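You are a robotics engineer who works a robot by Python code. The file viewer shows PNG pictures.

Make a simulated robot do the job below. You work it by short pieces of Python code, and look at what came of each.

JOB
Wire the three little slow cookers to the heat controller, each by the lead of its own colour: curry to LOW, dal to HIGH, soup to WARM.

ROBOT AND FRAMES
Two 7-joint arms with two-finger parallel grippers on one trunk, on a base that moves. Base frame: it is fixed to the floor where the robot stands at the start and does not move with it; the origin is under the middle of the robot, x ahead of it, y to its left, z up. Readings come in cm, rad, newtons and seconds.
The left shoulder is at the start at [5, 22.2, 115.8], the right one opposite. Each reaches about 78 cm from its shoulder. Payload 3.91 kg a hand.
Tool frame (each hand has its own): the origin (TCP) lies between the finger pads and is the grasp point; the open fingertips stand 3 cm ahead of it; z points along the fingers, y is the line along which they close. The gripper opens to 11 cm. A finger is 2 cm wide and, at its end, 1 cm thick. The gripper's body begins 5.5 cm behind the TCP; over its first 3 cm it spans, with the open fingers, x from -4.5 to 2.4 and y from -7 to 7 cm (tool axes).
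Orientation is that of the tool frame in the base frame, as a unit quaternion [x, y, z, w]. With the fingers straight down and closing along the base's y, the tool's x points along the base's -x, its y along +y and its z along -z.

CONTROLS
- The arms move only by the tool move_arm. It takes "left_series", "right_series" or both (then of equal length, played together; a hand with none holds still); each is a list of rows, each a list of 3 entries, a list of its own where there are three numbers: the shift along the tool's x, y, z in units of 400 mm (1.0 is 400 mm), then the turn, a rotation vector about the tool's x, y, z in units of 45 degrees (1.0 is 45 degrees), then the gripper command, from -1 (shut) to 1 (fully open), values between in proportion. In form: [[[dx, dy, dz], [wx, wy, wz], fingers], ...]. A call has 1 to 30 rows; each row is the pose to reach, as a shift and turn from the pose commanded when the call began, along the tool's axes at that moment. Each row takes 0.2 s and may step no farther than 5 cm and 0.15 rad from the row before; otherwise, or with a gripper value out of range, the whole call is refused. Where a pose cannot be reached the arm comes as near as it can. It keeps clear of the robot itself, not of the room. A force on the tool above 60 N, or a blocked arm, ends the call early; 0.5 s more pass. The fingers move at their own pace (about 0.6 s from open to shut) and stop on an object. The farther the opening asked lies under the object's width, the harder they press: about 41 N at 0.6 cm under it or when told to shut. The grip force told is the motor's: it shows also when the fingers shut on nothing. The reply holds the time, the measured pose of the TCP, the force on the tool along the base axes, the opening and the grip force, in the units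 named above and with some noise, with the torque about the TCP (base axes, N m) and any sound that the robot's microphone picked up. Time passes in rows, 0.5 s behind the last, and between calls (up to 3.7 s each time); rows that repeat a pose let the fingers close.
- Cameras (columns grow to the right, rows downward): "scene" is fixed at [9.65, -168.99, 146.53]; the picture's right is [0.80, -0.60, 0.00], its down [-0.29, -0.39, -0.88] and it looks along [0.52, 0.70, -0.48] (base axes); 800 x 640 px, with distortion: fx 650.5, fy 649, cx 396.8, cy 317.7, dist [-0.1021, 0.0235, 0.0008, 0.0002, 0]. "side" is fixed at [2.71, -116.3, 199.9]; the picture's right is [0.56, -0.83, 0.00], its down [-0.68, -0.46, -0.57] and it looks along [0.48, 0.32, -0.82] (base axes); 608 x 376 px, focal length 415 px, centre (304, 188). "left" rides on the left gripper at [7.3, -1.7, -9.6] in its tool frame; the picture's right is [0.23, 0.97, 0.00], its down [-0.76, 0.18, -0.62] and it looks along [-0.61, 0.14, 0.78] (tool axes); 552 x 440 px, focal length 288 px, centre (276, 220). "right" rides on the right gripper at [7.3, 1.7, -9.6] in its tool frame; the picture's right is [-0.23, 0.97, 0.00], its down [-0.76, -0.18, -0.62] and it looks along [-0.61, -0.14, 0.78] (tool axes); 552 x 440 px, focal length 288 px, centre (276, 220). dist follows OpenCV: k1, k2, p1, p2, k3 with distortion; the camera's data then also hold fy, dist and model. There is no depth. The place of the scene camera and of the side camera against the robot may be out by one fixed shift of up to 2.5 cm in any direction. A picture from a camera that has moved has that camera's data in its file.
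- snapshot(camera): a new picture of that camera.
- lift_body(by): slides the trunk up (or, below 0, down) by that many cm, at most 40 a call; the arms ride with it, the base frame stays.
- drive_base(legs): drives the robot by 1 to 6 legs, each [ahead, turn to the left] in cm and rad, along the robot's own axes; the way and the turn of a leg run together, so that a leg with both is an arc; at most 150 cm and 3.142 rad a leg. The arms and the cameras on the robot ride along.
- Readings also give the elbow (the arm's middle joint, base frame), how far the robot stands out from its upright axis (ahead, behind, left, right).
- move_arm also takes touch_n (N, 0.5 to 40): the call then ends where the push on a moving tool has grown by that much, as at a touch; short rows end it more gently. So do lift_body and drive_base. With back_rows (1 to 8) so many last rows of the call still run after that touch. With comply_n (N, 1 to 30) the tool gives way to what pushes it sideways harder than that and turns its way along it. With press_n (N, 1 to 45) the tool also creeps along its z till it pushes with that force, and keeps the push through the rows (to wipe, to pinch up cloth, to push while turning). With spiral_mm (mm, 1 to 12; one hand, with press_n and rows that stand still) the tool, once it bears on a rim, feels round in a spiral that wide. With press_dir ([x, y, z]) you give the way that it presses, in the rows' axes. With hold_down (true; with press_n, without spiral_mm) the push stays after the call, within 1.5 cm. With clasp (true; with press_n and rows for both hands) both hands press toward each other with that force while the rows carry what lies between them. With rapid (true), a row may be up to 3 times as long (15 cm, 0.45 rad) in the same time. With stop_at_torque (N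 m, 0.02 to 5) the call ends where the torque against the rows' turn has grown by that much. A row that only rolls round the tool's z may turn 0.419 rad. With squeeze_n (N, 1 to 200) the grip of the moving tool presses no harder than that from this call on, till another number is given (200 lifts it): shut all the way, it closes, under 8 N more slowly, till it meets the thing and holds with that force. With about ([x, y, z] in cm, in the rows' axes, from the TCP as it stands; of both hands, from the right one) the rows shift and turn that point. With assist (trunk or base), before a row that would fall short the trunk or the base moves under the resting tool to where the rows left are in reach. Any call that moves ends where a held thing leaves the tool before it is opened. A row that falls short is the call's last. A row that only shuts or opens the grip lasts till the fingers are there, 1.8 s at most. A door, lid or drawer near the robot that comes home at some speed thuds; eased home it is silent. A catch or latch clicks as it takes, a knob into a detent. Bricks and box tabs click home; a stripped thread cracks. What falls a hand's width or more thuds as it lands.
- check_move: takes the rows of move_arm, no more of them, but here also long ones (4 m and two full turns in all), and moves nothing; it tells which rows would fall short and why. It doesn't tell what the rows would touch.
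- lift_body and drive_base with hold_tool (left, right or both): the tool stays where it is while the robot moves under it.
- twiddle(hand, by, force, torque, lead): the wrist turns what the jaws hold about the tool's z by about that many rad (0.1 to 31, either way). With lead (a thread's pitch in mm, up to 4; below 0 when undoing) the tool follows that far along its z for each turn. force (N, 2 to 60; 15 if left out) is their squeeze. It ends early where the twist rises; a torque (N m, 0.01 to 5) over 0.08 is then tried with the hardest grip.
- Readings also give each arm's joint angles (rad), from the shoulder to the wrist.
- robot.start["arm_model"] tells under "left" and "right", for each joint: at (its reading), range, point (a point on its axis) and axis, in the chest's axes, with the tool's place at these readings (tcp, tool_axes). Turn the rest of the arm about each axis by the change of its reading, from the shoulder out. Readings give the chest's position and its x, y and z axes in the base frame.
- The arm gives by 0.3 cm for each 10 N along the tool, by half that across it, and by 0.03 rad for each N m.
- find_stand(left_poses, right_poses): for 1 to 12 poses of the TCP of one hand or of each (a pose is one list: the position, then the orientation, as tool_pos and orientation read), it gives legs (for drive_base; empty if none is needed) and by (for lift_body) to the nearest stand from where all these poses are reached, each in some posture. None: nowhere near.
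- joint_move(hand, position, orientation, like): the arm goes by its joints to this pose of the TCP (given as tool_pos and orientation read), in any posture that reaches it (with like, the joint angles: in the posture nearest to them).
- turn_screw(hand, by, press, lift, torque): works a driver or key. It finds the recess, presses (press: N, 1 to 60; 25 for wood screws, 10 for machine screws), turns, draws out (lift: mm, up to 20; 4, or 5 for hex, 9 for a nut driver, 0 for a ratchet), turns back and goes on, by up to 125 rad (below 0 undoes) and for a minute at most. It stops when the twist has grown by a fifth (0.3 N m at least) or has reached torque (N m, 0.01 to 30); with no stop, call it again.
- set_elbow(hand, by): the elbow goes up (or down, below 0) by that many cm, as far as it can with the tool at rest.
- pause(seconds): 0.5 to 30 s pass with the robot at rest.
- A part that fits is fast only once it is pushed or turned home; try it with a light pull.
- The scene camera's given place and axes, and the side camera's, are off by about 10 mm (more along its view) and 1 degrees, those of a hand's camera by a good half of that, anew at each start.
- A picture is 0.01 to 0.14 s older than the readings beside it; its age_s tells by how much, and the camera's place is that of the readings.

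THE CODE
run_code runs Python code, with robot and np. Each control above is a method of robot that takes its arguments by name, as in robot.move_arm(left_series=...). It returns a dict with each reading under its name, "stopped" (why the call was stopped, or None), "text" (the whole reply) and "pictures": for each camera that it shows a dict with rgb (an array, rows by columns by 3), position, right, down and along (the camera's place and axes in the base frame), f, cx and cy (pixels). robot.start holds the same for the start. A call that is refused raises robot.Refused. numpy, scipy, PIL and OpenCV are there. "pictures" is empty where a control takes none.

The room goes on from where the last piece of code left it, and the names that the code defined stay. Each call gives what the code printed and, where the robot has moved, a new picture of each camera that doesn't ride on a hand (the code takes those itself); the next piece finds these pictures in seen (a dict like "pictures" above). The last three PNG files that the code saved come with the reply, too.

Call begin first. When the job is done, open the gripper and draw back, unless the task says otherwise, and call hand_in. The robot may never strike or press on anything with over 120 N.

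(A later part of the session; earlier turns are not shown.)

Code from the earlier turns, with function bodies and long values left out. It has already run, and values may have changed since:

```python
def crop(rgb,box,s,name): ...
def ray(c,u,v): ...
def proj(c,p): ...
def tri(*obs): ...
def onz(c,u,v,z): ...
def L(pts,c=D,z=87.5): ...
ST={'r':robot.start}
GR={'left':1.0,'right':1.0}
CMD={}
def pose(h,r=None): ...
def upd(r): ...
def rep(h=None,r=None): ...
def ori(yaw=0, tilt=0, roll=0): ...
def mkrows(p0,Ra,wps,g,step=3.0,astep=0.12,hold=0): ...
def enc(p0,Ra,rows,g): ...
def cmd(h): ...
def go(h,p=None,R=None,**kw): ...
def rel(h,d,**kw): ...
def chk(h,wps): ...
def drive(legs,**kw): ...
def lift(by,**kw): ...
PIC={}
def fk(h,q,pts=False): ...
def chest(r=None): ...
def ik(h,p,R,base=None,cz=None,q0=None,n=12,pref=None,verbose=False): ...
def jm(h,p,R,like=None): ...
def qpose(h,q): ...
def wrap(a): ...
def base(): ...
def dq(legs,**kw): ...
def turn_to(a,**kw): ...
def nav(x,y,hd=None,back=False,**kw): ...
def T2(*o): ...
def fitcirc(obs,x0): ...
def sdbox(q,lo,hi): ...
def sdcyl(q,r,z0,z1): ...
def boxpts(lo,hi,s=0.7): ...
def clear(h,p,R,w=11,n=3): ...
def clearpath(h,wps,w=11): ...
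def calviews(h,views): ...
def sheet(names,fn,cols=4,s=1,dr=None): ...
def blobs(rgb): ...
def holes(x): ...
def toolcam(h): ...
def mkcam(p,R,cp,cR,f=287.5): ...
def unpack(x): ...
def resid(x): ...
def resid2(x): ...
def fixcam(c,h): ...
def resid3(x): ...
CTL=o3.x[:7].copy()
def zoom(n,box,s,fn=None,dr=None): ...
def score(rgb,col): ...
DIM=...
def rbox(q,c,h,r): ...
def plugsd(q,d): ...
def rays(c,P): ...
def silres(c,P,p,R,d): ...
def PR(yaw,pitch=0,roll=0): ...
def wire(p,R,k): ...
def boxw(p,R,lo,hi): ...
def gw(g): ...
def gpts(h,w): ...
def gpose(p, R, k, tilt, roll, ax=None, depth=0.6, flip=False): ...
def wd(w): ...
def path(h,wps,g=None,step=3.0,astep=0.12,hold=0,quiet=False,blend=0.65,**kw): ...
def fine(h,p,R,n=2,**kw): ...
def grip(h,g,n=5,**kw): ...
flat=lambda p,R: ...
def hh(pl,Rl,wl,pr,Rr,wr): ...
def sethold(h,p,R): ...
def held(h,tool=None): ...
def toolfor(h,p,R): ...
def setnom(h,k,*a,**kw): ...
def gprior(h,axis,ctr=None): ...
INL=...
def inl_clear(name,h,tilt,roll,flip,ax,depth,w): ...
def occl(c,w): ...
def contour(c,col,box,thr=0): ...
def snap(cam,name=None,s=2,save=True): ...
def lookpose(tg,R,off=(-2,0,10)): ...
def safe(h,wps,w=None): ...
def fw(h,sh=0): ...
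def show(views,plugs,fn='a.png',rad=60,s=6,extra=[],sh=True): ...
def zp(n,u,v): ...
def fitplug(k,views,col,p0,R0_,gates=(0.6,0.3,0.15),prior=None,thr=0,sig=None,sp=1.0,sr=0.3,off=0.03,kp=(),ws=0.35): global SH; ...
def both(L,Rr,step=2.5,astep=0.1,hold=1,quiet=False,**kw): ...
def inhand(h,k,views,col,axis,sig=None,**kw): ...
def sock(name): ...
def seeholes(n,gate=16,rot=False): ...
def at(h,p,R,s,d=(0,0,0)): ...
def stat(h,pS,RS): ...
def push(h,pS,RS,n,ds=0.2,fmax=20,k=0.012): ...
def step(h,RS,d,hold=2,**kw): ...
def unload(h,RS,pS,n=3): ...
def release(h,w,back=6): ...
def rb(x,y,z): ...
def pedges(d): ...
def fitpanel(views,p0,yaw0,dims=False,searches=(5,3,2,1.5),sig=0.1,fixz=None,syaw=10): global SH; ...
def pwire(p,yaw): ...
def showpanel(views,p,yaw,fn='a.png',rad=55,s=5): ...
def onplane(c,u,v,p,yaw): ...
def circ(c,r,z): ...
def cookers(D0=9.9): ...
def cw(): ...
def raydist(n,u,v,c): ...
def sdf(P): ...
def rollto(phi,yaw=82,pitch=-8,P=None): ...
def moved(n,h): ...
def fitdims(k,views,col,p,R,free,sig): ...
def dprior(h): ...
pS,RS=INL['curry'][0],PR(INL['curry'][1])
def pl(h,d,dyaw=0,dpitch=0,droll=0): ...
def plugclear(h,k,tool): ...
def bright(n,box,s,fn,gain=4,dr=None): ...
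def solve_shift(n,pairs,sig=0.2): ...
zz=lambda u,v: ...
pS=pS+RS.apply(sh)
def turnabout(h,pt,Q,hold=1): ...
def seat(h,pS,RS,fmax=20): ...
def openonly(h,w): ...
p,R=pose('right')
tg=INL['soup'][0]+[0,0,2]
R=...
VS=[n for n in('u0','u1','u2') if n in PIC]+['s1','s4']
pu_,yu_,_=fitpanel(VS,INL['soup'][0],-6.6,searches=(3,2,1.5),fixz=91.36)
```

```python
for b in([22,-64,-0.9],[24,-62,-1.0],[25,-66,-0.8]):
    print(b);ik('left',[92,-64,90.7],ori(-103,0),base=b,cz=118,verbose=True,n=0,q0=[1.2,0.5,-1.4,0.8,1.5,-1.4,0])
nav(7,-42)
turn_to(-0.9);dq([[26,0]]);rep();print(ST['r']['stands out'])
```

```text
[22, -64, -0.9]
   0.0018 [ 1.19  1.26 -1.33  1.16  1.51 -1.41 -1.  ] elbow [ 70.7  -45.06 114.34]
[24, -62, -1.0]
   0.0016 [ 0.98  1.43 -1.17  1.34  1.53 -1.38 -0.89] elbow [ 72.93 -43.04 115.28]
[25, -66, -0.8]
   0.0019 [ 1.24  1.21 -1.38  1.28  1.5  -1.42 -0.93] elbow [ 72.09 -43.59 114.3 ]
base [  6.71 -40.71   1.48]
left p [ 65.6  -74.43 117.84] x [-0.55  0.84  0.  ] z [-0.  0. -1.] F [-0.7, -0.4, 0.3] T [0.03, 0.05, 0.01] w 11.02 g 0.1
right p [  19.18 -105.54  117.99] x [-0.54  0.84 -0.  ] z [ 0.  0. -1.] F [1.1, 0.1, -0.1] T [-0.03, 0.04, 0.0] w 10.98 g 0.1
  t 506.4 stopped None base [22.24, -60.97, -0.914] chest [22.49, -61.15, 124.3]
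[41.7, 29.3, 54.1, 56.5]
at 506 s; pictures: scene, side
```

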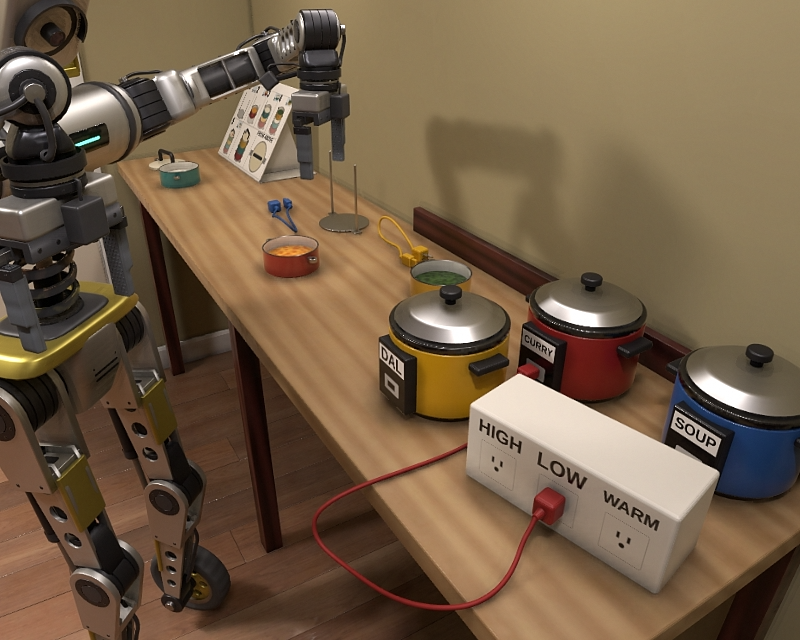

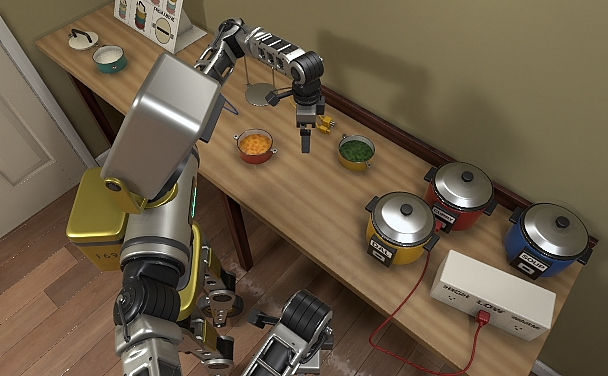

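```python
import inspect
names=['pose','cmd','rep','base','ori','PR','go','path','rel','fine','both','grip','wd','openonly','release','chk','safe','clear','hh','ik','jm','lift','dq','turn_to','nav','rb','snap','lookpose','zoom','bright','show','zp','proj','ray','onz','tri','T2','fitplug','score','gprior','dprior','flat','inhand','moved','gpose','setnom','sethold','held','toolfor','sock','at','pl','seeholes','fitpanel','showpanel','pwire','solve_shift','inl_clear','plugclear','stat','step','push','turnabout','unload','seat']
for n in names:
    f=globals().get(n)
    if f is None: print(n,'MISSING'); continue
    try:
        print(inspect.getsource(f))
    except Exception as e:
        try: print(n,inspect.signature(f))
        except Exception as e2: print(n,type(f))
```

```text
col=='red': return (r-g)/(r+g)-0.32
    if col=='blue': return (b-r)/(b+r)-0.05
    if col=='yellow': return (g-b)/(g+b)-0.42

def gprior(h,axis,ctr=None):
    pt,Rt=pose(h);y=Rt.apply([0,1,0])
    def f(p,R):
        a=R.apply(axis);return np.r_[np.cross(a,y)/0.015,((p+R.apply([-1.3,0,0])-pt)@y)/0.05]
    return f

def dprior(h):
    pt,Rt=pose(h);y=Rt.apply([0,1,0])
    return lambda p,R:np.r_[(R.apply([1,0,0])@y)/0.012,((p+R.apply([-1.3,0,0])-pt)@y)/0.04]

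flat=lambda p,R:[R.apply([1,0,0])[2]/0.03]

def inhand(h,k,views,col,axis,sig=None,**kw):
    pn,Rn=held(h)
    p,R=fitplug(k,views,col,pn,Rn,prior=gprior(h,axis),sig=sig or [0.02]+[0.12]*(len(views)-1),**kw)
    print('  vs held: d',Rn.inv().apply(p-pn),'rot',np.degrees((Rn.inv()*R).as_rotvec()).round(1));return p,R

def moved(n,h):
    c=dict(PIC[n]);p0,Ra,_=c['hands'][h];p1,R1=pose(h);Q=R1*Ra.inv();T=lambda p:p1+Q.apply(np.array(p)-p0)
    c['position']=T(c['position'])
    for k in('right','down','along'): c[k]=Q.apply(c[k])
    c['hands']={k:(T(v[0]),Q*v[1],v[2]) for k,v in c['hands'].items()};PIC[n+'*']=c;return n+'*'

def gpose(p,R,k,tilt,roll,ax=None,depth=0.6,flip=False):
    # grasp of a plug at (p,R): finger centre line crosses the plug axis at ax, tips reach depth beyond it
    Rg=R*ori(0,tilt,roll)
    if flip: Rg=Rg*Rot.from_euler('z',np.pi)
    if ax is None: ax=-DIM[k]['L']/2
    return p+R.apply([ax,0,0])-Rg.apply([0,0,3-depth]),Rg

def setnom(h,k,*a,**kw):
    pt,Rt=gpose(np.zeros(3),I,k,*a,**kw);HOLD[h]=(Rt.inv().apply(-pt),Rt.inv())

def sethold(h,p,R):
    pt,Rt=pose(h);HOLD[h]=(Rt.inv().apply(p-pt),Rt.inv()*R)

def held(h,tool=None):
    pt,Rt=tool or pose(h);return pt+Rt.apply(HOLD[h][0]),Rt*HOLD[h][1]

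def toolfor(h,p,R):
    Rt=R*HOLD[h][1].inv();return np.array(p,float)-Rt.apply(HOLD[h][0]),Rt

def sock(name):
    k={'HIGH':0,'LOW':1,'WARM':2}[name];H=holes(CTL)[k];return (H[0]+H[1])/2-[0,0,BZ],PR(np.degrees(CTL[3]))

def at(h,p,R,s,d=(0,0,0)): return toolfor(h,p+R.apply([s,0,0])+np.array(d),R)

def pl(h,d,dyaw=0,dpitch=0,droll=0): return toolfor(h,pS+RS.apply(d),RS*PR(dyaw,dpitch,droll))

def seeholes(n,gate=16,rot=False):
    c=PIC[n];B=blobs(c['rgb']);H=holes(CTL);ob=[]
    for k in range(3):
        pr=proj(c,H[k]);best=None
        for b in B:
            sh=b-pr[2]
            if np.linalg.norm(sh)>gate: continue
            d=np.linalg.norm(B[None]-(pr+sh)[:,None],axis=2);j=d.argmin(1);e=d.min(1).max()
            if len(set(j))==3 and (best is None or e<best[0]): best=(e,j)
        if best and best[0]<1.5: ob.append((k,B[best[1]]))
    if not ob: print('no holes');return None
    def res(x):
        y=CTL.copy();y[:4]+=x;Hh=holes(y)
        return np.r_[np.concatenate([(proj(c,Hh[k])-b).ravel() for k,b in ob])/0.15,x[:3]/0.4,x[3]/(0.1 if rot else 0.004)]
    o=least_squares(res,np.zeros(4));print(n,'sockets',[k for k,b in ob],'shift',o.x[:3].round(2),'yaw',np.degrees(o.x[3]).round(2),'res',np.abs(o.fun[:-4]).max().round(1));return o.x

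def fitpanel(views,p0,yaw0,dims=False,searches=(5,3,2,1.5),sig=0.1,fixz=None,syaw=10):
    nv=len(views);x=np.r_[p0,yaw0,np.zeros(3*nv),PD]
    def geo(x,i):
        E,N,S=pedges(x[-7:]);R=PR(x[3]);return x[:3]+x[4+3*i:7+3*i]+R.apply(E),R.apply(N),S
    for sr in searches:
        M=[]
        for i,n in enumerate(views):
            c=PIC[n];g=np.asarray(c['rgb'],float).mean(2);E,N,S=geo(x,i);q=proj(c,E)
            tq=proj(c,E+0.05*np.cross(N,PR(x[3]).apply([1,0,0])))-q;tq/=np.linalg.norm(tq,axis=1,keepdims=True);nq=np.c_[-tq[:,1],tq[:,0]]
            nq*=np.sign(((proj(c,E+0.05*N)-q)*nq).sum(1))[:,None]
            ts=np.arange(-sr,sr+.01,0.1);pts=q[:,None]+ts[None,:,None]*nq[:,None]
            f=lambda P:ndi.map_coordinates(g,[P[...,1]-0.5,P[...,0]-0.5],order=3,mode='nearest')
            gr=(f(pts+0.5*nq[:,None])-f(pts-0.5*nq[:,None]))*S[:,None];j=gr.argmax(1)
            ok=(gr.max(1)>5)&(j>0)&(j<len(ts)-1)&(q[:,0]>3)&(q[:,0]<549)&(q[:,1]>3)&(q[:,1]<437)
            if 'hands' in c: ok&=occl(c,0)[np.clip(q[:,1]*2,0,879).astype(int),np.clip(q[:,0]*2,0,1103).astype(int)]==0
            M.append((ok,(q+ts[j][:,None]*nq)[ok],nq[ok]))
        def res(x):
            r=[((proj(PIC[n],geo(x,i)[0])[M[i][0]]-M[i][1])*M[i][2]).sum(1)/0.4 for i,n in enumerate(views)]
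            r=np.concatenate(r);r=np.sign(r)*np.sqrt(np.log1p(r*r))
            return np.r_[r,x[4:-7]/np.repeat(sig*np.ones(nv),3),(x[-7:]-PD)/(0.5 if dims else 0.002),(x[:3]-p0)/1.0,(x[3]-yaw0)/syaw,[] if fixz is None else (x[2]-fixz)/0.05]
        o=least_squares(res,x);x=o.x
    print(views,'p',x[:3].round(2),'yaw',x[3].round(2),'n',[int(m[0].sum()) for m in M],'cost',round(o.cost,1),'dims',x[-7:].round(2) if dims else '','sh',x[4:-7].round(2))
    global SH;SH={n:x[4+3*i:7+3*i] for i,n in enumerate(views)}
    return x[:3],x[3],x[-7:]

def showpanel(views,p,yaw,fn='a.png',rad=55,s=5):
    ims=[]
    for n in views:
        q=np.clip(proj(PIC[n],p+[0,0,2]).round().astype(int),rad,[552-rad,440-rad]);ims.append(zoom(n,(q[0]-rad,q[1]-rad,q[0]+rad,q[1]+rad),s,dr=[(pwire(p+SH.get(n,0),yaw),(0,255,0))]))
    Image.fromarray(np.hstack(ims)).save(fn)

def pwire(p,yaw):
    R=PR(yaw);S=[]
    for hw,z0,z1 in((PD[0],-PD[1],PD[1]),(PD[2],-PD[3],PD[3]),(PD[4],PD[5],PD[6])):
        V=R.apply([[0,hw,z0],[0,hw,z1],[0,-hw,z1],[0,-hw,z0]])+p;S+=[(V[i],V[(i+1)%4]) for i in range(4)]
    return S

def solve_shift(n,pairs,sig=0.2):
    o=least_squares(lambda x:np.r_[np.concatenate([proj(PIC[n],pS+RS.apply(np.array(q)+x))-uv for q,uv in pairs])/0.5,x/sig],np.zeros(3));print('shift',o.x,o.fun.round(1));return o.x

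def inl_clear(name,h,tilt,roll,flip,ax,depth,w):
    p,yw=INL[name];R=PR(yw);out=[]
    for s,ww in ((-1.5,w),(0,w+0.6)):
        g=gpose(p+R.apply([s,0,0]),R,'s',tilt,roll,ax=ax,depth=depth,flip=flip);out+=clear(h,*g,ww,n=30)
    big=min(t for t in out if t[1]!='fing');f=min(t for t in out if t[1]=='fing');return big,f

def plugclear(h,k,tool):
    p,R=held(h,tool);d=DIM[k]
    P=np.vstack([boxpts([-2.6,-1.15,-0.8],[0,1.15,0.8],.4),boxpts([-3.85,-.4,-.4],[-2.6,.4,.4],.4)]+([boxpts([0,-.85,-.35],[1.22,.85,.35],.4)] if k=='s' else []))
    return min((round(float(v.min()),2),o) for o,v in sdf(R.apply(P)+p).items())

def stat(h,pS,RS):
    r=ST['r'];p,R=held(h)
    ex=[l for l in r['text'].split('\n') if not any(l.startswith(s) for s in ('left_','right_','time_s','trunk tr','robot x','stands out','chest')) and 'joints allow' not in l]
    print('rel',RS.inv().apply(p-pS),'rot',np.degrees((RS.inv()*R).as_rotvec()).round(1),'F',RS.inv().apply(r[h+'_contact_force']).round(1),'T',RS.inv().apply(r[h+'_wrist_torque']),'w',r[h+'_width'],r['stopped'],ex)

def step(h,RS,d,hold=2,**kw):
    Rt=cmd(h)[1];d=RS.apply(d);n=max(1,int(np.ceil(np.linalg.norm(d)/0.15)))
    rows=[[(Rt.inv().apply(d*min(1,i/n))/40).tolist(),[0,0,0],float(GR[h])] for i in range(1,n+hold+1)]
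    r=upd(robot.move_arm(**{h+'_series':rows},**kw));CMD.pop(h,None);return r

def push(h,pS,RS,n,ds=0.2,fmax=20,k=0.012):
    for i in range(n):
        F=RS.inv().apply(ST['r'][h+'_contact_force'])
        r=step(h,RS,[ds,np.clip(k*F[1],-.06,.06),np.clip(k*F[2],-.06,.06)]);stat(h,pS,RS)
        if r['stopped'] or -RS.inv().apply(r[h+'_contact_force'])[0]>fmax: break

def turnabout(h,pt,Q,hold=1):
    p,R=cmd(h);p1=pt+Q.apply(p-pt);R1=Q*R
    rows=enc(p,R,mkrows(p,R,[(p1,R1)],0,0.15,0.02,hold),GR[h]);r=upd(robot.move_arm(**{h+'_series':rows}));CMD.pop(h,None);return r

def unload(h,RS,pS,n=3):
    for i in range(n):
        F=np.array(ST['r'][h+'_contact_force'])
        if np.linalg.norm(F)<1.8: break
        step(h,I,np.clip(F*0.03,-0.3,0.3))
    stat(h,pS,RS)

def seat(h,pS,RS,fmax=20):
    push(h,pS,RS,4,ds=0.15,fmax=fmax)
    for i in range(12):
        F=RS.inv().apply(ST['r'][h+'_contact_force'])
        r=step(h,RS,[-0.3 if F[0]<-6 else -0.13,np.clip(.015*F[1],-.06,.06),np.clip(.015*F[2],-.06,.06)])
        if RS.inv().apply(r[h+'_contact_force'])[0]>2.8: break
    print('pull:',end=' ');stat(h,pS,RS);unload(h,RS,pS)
at 506 s; pictures: none, as the robot has not moved
```

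```python
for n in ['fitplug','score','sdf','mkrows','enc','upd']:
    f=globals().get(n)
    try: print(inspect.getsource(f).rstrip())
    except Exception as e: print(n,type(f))
print(DIM,INL,CTL)
print(rb(),pose('left'),pose('right'))
print(ST['r']['text'])
```

```text
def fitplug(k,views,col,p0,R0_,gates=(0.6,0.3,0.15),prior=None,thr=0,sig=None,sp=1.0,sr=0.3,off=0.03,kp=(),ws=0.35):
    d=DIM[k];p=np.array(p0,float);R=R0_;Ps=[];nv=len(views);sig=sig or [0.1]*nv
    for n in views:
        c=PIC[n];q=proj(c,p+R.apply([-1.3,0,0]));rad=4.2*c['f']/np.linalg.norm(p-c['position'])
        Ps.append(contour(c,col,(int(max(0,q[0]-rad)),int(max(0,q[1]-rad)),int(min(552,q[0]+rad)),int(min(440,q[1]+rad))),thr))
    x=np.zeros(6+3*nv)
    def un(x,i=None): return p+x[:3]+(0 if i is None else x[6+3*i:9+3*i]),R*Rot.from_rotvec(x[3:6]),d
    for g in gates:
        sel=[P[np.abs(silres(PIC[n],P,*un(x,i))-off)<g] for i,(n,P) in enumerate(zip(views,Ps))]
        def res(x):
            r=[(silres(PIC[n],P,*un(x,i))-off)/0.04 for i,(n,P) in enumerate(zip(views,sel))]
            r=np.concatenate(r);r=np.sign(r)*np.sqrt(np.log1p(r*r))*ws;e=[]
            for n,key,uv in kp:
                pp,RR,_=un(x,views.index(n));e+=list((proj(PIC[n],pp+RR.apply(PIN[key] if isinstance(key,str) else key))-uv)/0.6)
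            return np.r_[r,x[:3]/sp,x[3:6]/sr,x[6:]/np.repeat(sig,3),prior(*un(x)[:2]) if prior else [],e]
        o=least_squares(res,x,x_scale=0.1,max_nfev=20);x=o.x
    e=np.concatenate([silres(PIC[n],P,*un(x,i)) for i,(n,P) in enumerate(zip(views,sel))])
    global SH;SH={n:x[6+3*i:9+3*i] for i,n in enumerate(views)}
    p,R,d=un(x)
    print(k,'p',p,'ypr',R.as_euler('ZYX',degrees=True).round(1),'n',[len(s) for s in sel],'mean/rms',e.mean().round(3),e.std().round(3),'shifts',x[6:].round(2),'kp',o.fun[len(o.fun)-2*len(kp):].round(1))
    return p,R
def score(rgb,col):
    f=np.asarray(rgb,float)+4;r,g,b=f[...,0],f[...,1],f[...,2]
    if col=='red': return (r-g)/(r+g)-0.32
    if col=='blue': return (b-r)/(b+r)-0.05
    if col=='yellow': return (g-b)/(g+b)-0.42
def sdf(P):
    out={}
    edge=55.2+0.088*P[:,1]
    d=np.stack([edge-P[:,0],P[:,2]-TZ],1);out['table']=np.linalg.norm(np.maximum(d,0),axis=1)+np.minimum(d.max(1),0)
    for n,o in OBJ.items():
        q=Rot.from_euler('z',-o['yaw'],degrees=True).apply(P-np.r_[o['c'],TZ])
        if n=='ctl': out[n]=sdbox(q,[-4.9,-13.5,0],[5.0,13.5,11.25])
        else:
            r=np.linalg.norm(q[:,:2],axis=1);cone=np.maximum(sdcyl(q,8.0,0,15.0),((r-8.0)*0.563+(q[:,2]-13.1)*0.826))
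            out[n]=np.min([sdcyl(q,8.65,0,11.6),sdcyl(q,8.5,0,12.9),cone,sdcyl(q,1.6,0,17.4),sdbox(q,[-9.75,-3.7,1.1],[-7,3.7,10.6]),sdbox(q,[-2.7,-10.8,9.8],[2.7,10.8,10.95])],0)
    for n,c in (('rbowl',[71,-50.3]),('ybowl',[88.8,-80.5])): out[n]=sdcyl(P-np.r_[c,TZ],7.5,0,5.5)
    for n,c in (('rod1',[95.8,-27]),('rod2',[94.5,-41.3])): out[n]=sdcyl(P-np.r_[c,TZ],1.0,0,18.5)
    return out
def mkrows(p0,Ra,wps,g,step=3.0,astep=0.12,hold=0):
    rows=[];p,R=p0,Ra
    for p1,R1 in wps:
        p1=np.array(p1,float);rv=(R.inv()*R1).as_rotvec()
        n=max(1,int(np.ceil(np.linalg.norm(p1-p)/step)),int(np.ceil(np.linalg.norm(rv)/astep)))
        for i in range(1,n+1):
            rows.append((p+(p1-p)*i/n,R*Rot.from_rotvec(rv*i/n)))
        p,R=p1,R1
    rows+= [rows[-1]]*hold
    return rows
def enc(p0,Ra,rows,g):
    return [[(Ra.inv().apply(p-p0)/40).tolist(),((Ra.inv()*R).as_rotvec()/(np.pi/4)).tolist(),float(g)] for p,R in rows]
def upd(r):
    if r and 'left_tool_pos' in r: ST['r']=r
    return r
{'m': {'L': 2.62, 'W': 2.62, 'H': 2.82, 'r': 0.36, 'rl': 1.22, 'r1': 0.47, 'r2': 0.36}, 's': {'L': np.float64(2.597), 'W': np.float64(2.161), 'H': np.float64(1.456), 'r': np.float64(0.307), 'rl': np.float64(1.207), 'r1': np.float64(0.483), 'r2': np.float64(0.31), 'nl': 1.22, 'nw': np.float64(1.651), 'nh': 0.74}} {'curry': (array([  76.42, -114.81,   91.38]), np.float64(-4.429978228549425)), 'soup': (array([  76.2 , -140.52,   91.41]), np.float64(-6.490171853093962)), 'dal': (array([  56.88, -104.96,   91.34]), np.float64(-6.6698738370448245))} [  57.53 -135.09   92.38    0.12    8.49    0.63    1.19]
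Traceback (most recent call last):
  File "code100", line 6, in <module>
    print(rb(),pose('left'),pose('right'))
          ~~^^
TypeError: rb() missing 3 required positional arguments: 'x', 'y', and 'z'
at 506 s; pictures: none, as the robot has not moved
```

```python
print(ST['r']['text'])
c=snap('scene','sc',s=1);c=snap('side','sd',s=2);c=snap('left','L0')
```

```text
time_s: 506.4
left_tool_pos: [65.6, -74.43, 117.84]
left_orientation: [0.477, 0.879, 0.0, -0.001]
left_contact_force: [-0.7, -0.4, 0.3]
left_wrist_torque: [0.03, 0.05, 0.01]
left_width: 11.02
left_grasp_force: 0.1
left_joint angles: [1.963, 1.1, -1.588, 2.023, 1.881, -1.791, 0.873]
left_elbow: [72.18, -46.98, 130.2]
right_tool_pos: [19.18, -105.54, 117.99]
right_orientation: [0.481, 0.877, 0.001, 0.001]
right_contact_force: [1.1, 0.1, -0.1]
right_wrist_torque: [-0.03, 0.04, 0.0]
right_width: 10.98
right_grasp_force: 0.1
right_joint angles: [2.155, 1.274, -1.747, 2.136, 1.922, -1.798, 0.974]
right_elbow: [-8.86, -102.67, 129.54]
trunk travel left (down, up): [-48.5, -0.2]
robot x, y, heading: [22.24, -60.97, -0.914]
stands out: [41.7, 29.3, 54.1, 56.5]
chest position: [22.49, -61.15, 124.3]
chest axes: [[0.6098, -0.7925, -0.0005], [0.7925, 0.6098, 0.0], [0.0003, -0.0004, 1.0]]
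at 506 s; pictures: sc.png, sd.png, L0.png
```

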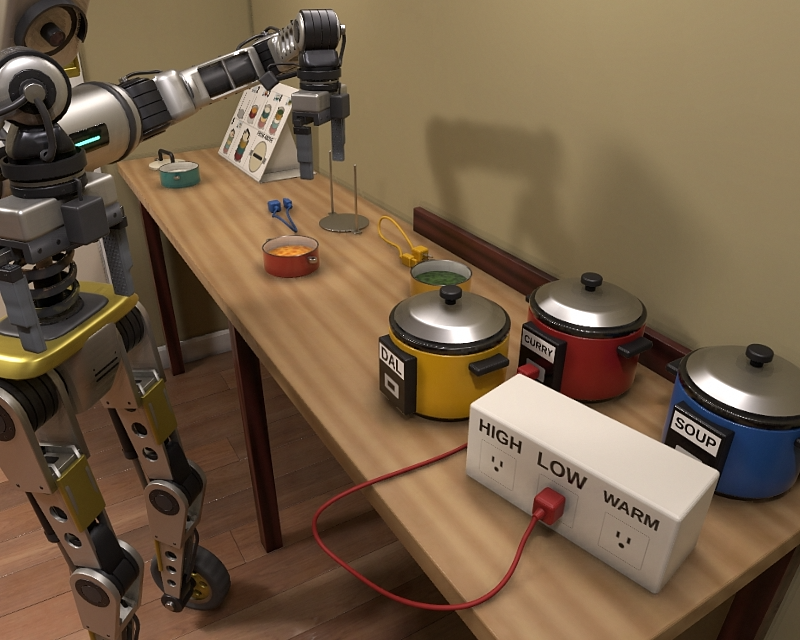

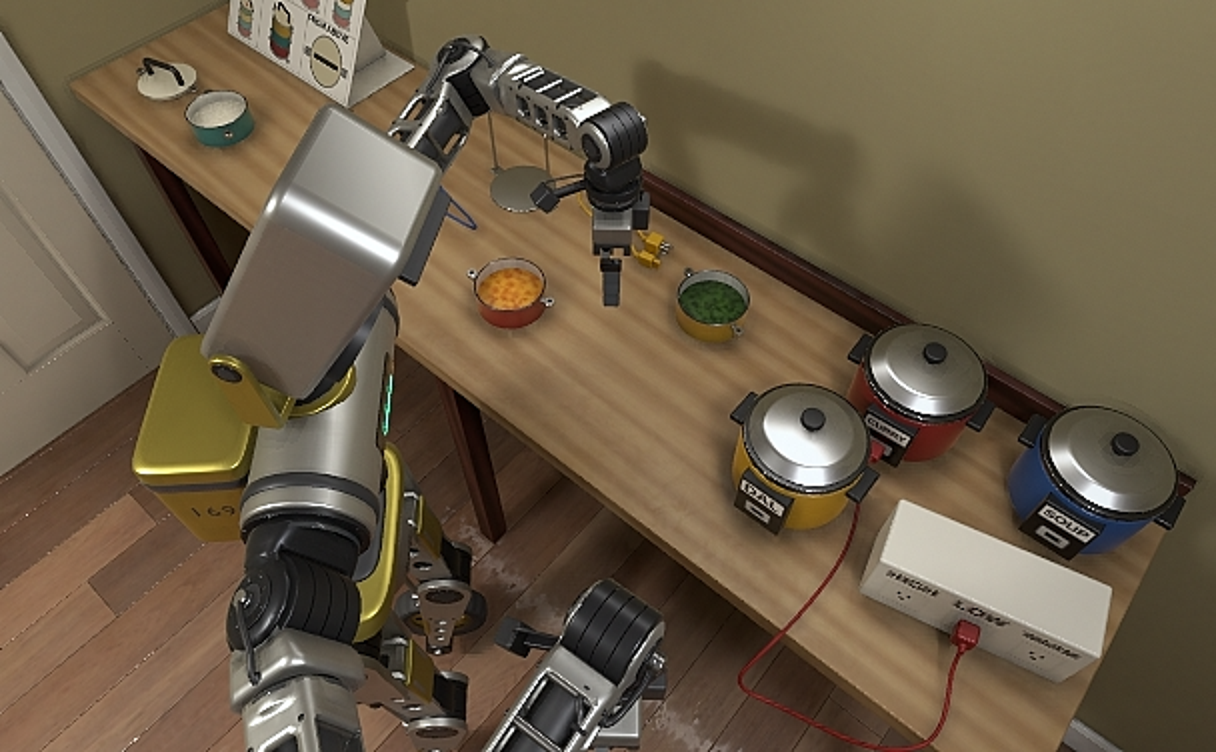

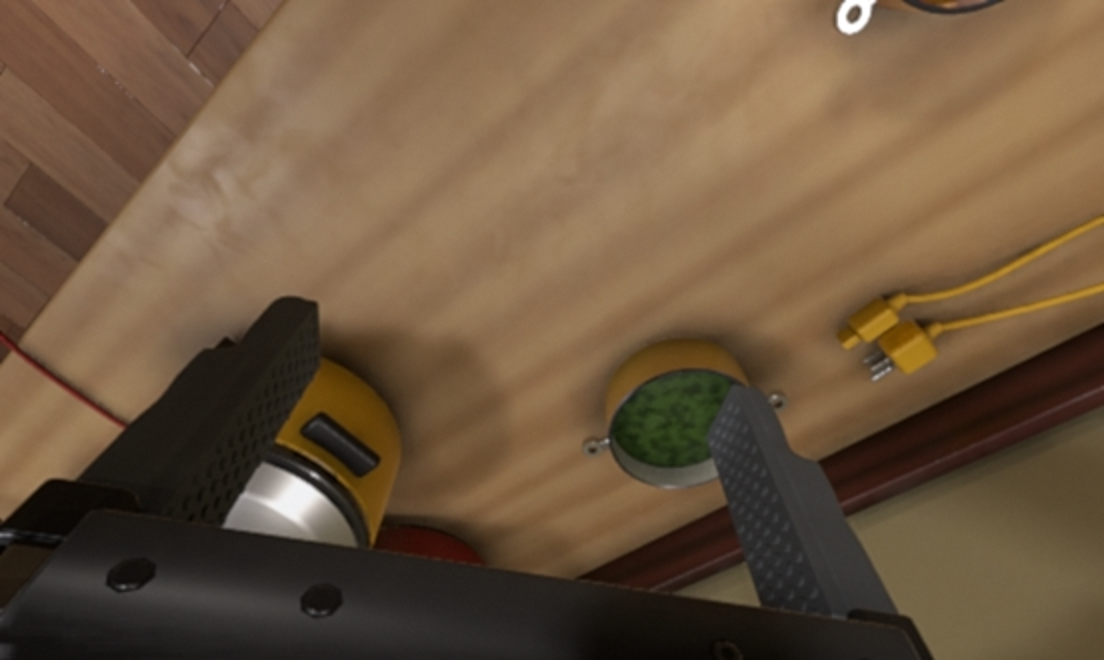

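```python
tg=np.array([93.5,-63,88.4])
V=[lookpose(tg,ori(-103,0,12),off=(-2,0,14)),lookpose(tg,ori(-60,15,0),off=(-2,0,12)),lookpose(tg,ori(-103,-28,12),off=(-1,0,11))]
for p,R in V:
    print(p,clear('left',p,R,6));ik('left',p,R,q0=ST['r']['left_joint angles'],verbose=True);ik('left',p,R,cz=118,q0=ST['r']['left_joint angles'],verbose=True)
chk('left',V)
print(onz(PIC['L0'],700/2,598/2,87),onz(PIC['L0'],1100/2,325/2,87),onz(PIC['L0'],600/2,572/2,87))
```

```text
[ 91.11 -60.4  102.09] [(9.97, 'cam', 'rod2'), (11.33, 'fing', 'table'), (12.96, 'fing', 'rbowl')]
   0.0013 [ 1.03  1.48 -1.1   1.53  1.38 -1.35 -0.82] elbow [ 69.18 -37.08 122.72]
   0.0025 [ 1.33  1.48 -1.23  1.54  1.41 -1.52 -0.84] elbow [ 69.26 -37.14 117.6 ]
[ 90.98 -58.64  99.47] [(9.32, 'fing', 'table'), (9.78, 'body', 'rod2'), (10.63, 'cam', 'rod2')]
   0.0007 [ 0.42  1.57 -0.63  1.48  1.65 -1.11 -0.24] elbow [ 67.95 -35.   123.77]
   0.0012 [ 0.45  1.62 -0.5   1.51  1.67 -1.27 -0.23] elbow [ 67.6  -34.51 119.11]
[ 90.47 -66.7   98.36] [(7.48, 'fing', 'table'), (7.57, 'fing', 'ybowl'), (8.37, 'body', 'ybowl')]
   0.0042 [ 1.45  1.05 -1.71  1.32  1.14 -1.62 -0.51] elbow [ 72.82 -49.47 121.99]
   0.006 [ 1.66  1.07 -1.82  1.37  1.21 -1.72 -0.55] elbow [ 72.83 -48.78 118.97]
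every row is in reach
[112.2  -95.33  87.  ] [104.92 -52.24  87.  ] [ 100.53 -100.62   87.  ]
at 506 s; pictures: scene, side
```

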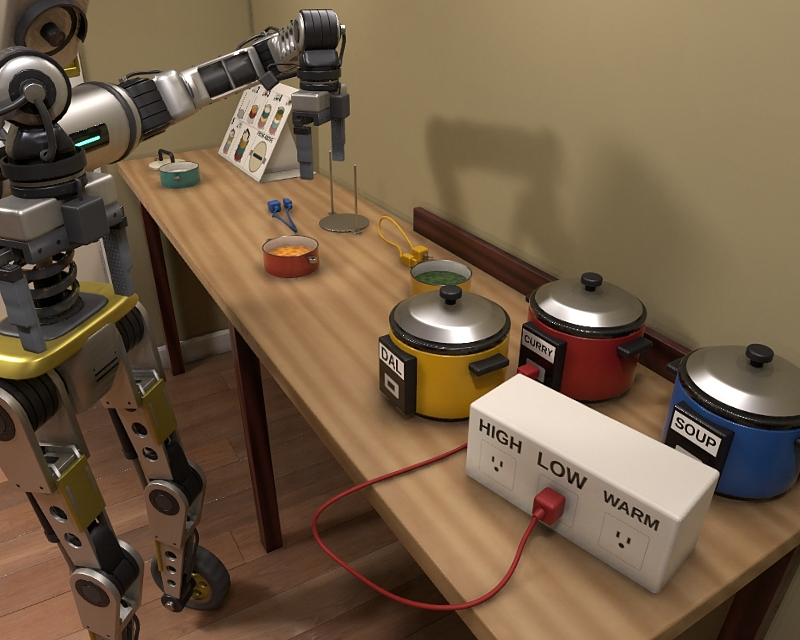

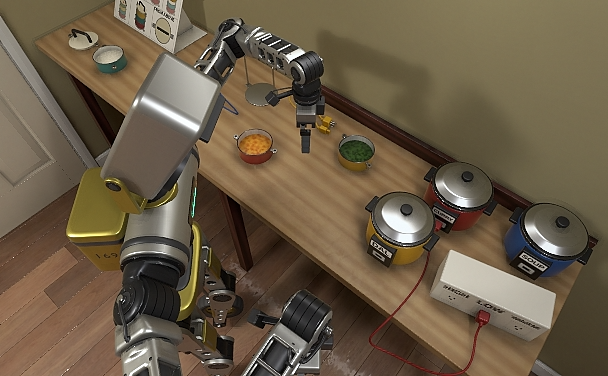

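```python
_sdf0=sdf
def sdf(P):
    out=_sdf0(P);xr=104.9+0.0907*(P[:,1]+52.2)
    d=np.stack([xr-P[:,0],P[:,2]-95],1);out['rail']=np.linalg.norm(np.maximum(d,0),axis=1)+np.minimum(d.max(1),0)
    out['wall']=xr+1.5-P[:,0]
    return out
for i,(p,R) in enumerate(V):
    wps=[(p+[-6,-4,10],R),(p,R)] if i==0 else [(p,R)]
    print(safe('left',wps,8))
    path('left',wps,g=wd(8),hold=2,quiet=True);snap('left','Y%d'%i)
rep('left');print(ST['r']['left_elbow'])
```

```text
((8.92, 'fing', 'wall'), (45.24, 'body', 'fing'))
((8.37, 'fing', 'rail'), (70.35, 'wrist', 'fing'))
((7.27, 'fing', 'table'), (59.94, 'wrist', 'fing'))
left p [ 90.58 -66.73  98.39] x [0.1  0.88 0.46] z [ 0.29  0.41 -0.86] F [0.5, 0.8, -0.1] T [-0.04, 0.0, 0.01] w 8.01 g 0.0
  t 514.5 stopped None base [22.27, -61.01, -0.914] chest [22.49, -61.27, 124.12]
   ["left joints allow a turn about the tool's z of: [2.443, -3.491]"]
[72.68, -49.86, 123.24]
at 515 s; pictures: scene, side, Y0.png, Y1.png, Y2.png
```

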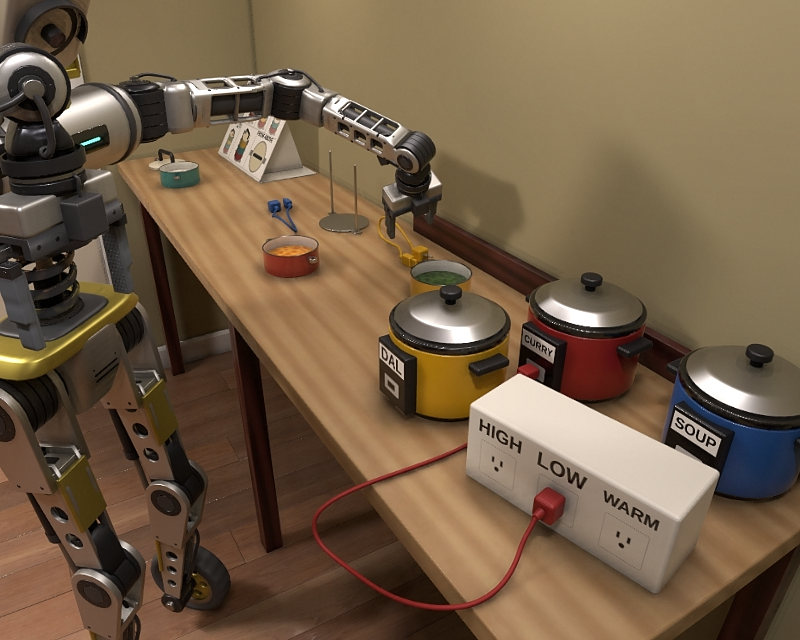

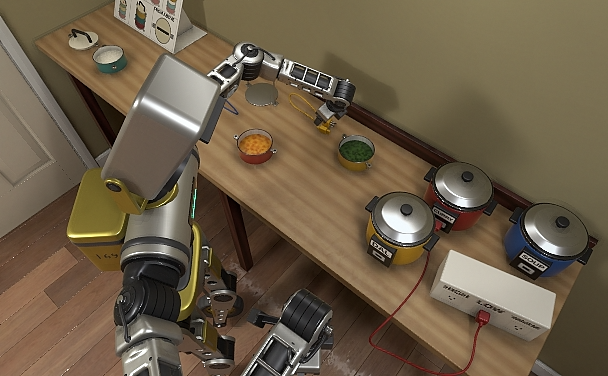

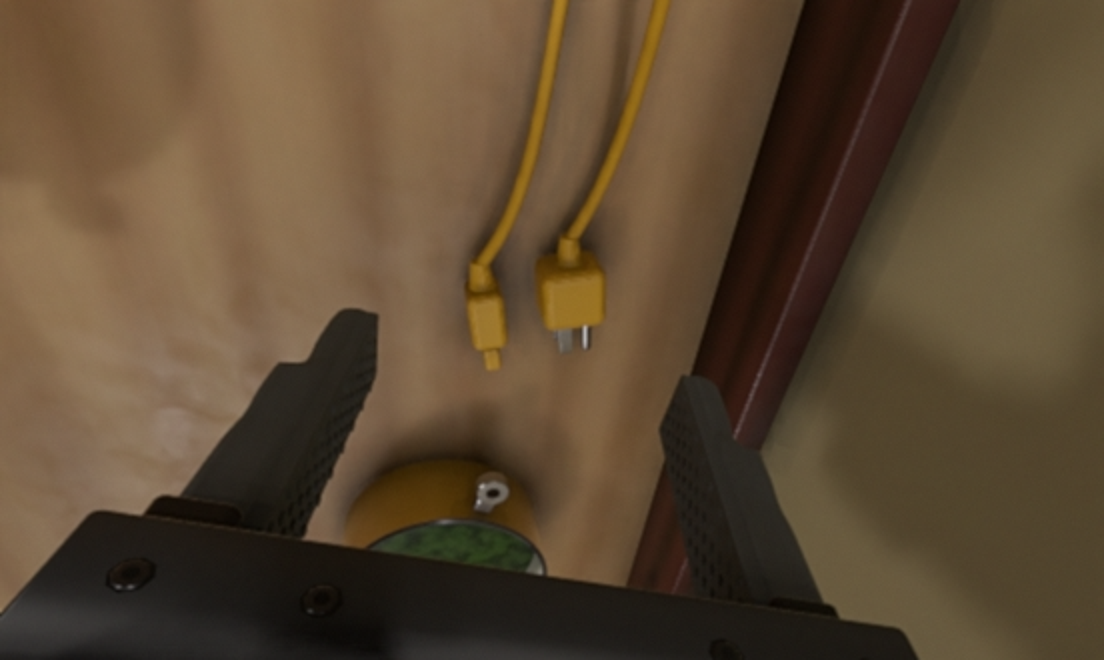

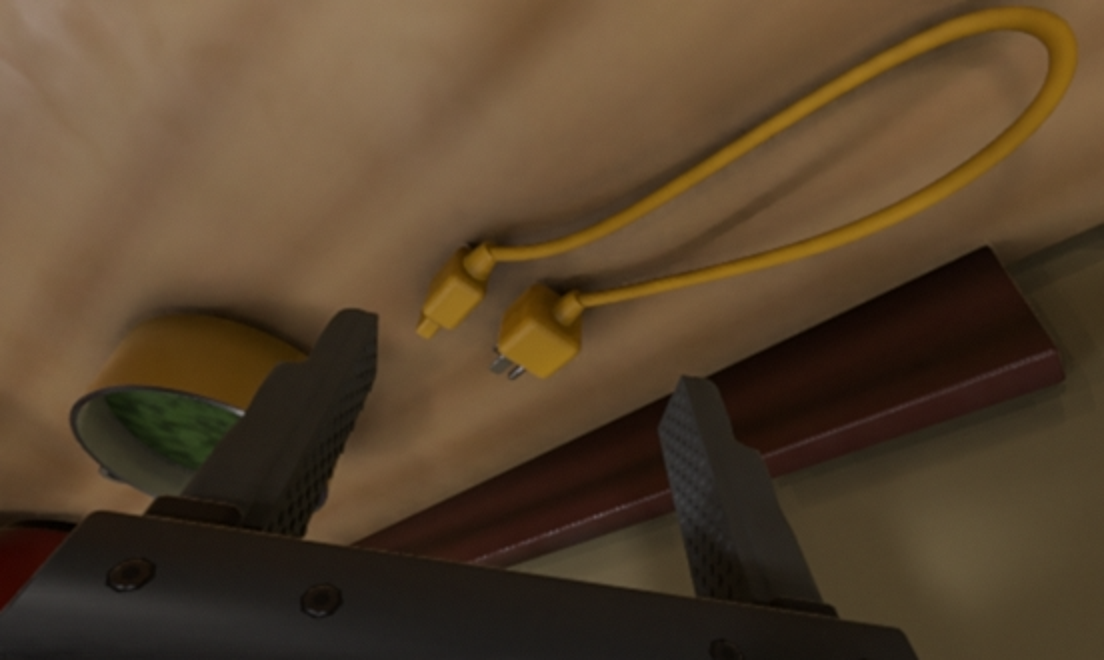

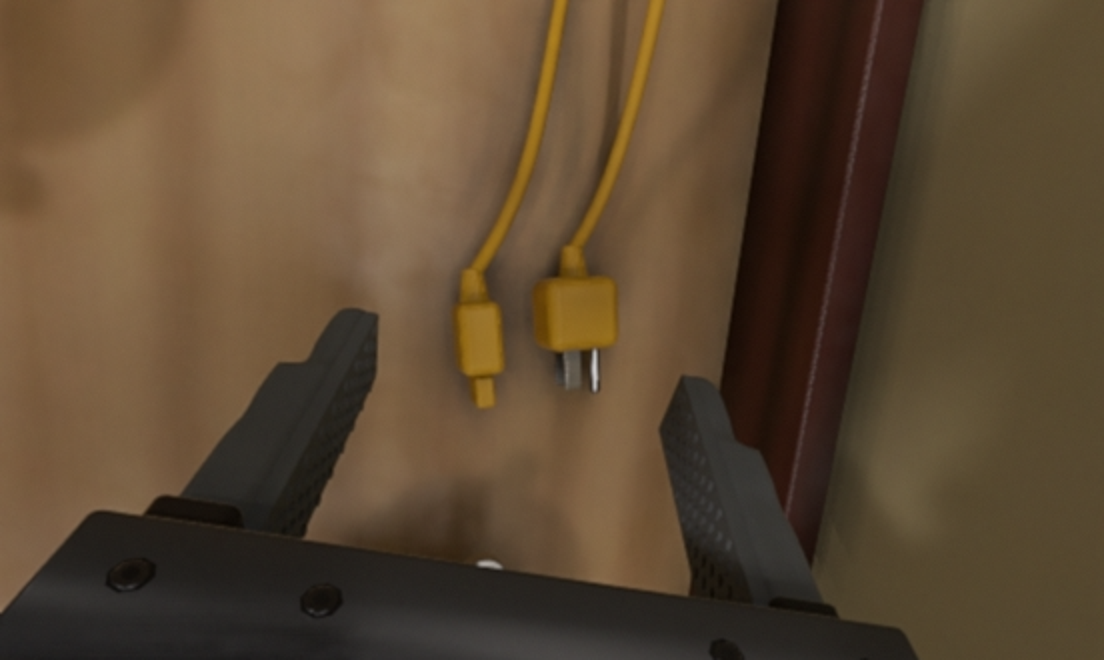

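```python
for n,uv in (('Y2',(578,315)),('Y2',(480,340)),('Y2',(520,330)),('Y2',(420,330)),('Y1',(525,315)),('Y1',(495,310))):
    print(n,uv,PIC[n]['rgb'][uv[1]//2,uv[0]//2],score(PIC[n]['rgb'],'yellow')[uv[1]//2,uv[0]//2].round(2))
print(T2(('Y0',570,240),('Y1',580,300),('Y2',573,248)),T2(('Y0',479,265),('Y1',488,250),('Y2',472,271)),T2(('Y0',492,366),('Y1',423,334),('Y2',485,406)))
vs=['Y0','Y1','Y2']
pm,Rm=fitplug('m',vs,'yellow',[95.6,-64.6,88.35],PR(-106,0,90),gates=(1.0,0.6,0.3,0.15),prior=flat)
ps,Rs=fitplug('s',vs,'yellow',[92,-65,88.15],PR(-106,0,90),gates=(1.0,0.6,0.3,0.15),prior=flat)
show(vs,[(pm,Rm,'m'),(ps,Rs,'s')],rad=55,s=5)
```

```text
Y2 (578, 315) [141 103  34] 0.06
Y2 (480, 340) [153 114  40] 0.04
Y2 (520, 330) [85 68 50] -0.28
Y2 (420, 330) [113  88  64] -0.27
Y1 (525, 315) [103  66   5] 0.35
Y1 (495, 310) [93 72 50] -0.25
(array([ 95.29, -61.53,  88.37]), array([0.1 , 0.07, 0.08])) (array([ 91.2 , -62.39,  88.18]), array([0.06, 0.09, 0.12])) (array([ 91.4 , -67.49,  88.74]), array([0.14, 0.06, 0.09]))
m p [ 95.06 -65.2   88.36] ypr [-106.6   -0.9   92.7] n [67, 91, 79] mean/rms 0.021 0.081 shifts [-0.    0.01 -0.   -0.05 -0.05 -0.01  0.04  0.04  0.02] kp []
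s p [ 91.46 -64.33  88.99] ypr [-112.4   -1.1   56. ] n [75, 65, 77] mean/rms 0.054 0.078 shifts [-0.05  0.04 -0.01 -0.04  0.02 -0.    0.08 -0.05  0.02] kp []
at 515 s; pictures: a.png
```

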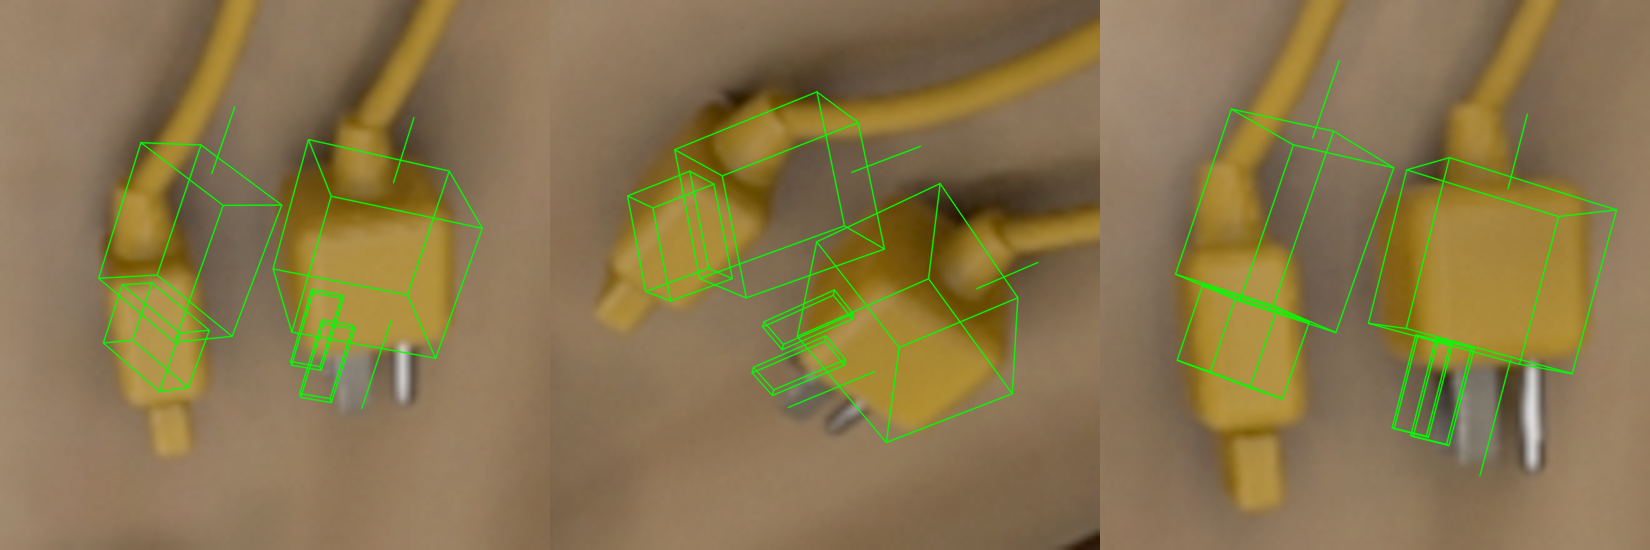

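```python
def score(rgb,col):
    f=np.asarray(rgb,float)+4;r,g,b=f[...,0],f[...,1],f[...,2]
    if col=='red': return (r-g)/(r+g)-0.32
    if col=='blue': return (b-r)/(b+r)-0.05
    if col=='yellow': return (g-b)/(g+b)-0.32
pm,Rm=fitplug('m',vs,'yellow',[95.4,-65.3,88.35],PR(-88,0,88),gates=(0.5,0.3,0.15),prior=flat)
ps,Rs=fitplug('s',vs,'yellow',[91.35,-66.25,88.2],PR(-87.5,0,86),gates=(0.5,0.3,0.15),prior=flat)
show(vs,[(pm,Rm,'m'),(ps,Rs,'s')],rad=55,s=5)
```

```text
m p [ 95.29 -65.23  88.56] ypr [-88.6   0.1  90.8] n [120, 107, 146] mean/rms 0.046 0.043 shifts [-0.04  0.04 -0.03 -0.03  0.08 -0.04  0.07 -0.11  0.08] kp []
s p [ 91.32 -66.05  88.42] ypr [-89.7   0.4  85.4] n [111, 102, 150] mean/rms 0.045 0.056 shifts [-0.05  0.03 -0.   -0.02  0.08 -0.05  0.07 -0.11  0.06] kp []
at 515 s; pictures: a.png
```

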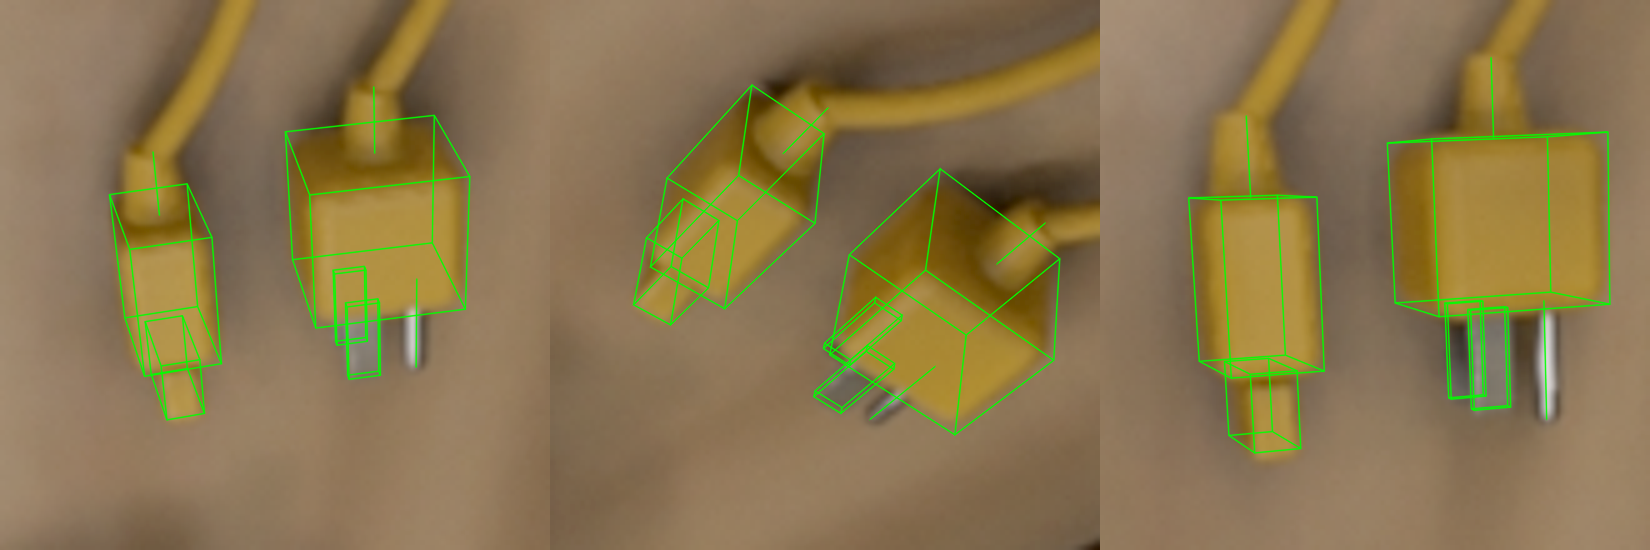

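```python
pm_=np.array([95.3,-65.27,88.45]);Rm_=PR(-88.6,0,90)
gp,gR=gpose(pm_,Rm_,'m',-30,-90,ax=-0.35,depth=0.4)
pre=gp-gR.apply([0,0,3.2])
print(gp,gR.as_matrix().round(2),clear('left',gp,gR,3.7,5));ik('left',gp,gR,q0=ST['r']['left_joint angles'],verbose=True)
wps=[(gp-gR.apply([0,0,7]),gR),(pre,gR)];print(safe('left',wps,3.7));chk('left',wps+[(gp,gR)])
path('left',wps,g=wd(3.7),step=1.5,hold=2,quiet=True);fine('left',pre,gR,n=1);rep('left');print(pre)
snap('left','Y3',save=False)
pm2,Rm2=fitplug('m',['Y3']+vs,'yellow',pm,Rm,gates=(0.4,0.25,0.15),prior=flat,sig=[0.02,.12,.12,.12])
ps2,Rs2=fitplug('s',['Y3']+vs,'yellow',ps,Rs,gates=(0.4,0.25,0.15),sig=[0.02,.12,.12,.12])
show(['Y3'],[(pm2,Rm2,'m'),(ps2,Rs2,'s')],rad=90,s=5)
```

```text
[ 95.32 -66.22  90.7 ] [[-0.02  1.   -0.01]
 [ 0.87  0.02  0.5 ]
 [ 0.5  -0.   -0.87]] [(0.6, 'fing', 'table'), (1.7, 'body', 'ybowl'), (2.11, 'body', 'rail'), (3.24, 'wrist', 'wall'), (3.36, 'body', 'wall')]
   none
((2.84, 'wrist', 'wall'), (62.52, 'wrist', 'fing'))
left hand would fall short: row 1, 2, 3 (row 1: the arm is stretched; short by 0.8 cm and 0.035 rad; the last pose is in reach with the trunk moved by -10.0 cm; with assist the robot looks for a place from which the rows are in reach)
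!! off target [-0.87 -1.31  3.36] 0.04312493391314225
left p [ 94.49 -69.13  96.83] x [-0.    0.87  0.49] z [ 0.03  0.49 -0.87] F [-1.0, 0.4, -0.1] T [-0.01, 0.01, 0.03] w 3.69 g 0.0
  t 516.0 stopped None base [22.27, -61.0, -0.914] chest [22.31, -61.24, 124.31]
   ['left hand out of reach, approached as far as the arm can: row 4 (row 4: the arm is stretched; short by 0.9 cm and 0.035 rad)', "left joints allow a turn about the tool's z of: [2.094, -4.014]"]
!! off target [-0.71 -1.24  2.97] 0.03820858129479722
left p [ 94.65 -69.06  96.44] x [-0.01  0.87  0.49] z [ 0.02  0.49 -0.87] F [-0.3, -0.7, 1.2] T [-0.02, 0.02, 0.0] w 3.69 g 0.0
  t 516.5 stopped None base [22.27, -61.01, -0.914] chest [22.31, -61.23, 124.31]
   ['left hand out of reach, approached as far as the arm can: row 1 (row 1: the arm is stretched; short by 1.6 cm and 0.017 rad)', "left joints allow a turn about the tool's z of: [2.094, -4.014]"]
left p [ 94.65 -69.06  96.44] x [-0.01  0.87  0.49] z [ 0.02  0.49 -0.87] F [-0.3, -0.7, 1.2] T [-0.02, 0.02, 0.0] w 3.69 g 0.0
  t 516.5 stopped None base [22.27, -61.01, -0.914] chest [22.31, -61.23, 124.31]
   ['left hand out of reach, approached as far as the arm can: row 1 (row 1: the arm is stretched; short by 1.6 cm and 0.017 rad)', "left joints allow a turn about the tool's z of: [2.094, -4.014]"]
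[ 95.36 -67.82  93.47]
m p [ 95.35 -65.36  88.4 ] ypr [-88.4   1.3  89.6] n [169, 117, 107, 145] mean/rms 0.041 0.044 shifts [ 0.   -0.01 -0.   -0.06  0.07 -0.05 -0.02  0.12 -0.01  0.06  0.    0.08] kp []
s p [ 91.36 -66.09  88.41] ypr [-89.3   2.9  85.4] n [135, 110, 102, 145] mean/rms 0.053 0.056 shifts [ 0.   -0.    0.   -0.08  0.07 -0.02 -0.05  0.11 -0.07  0.03 -0.09  0.06] kp []
at 517 s; pictures: scene, side, a.png
```

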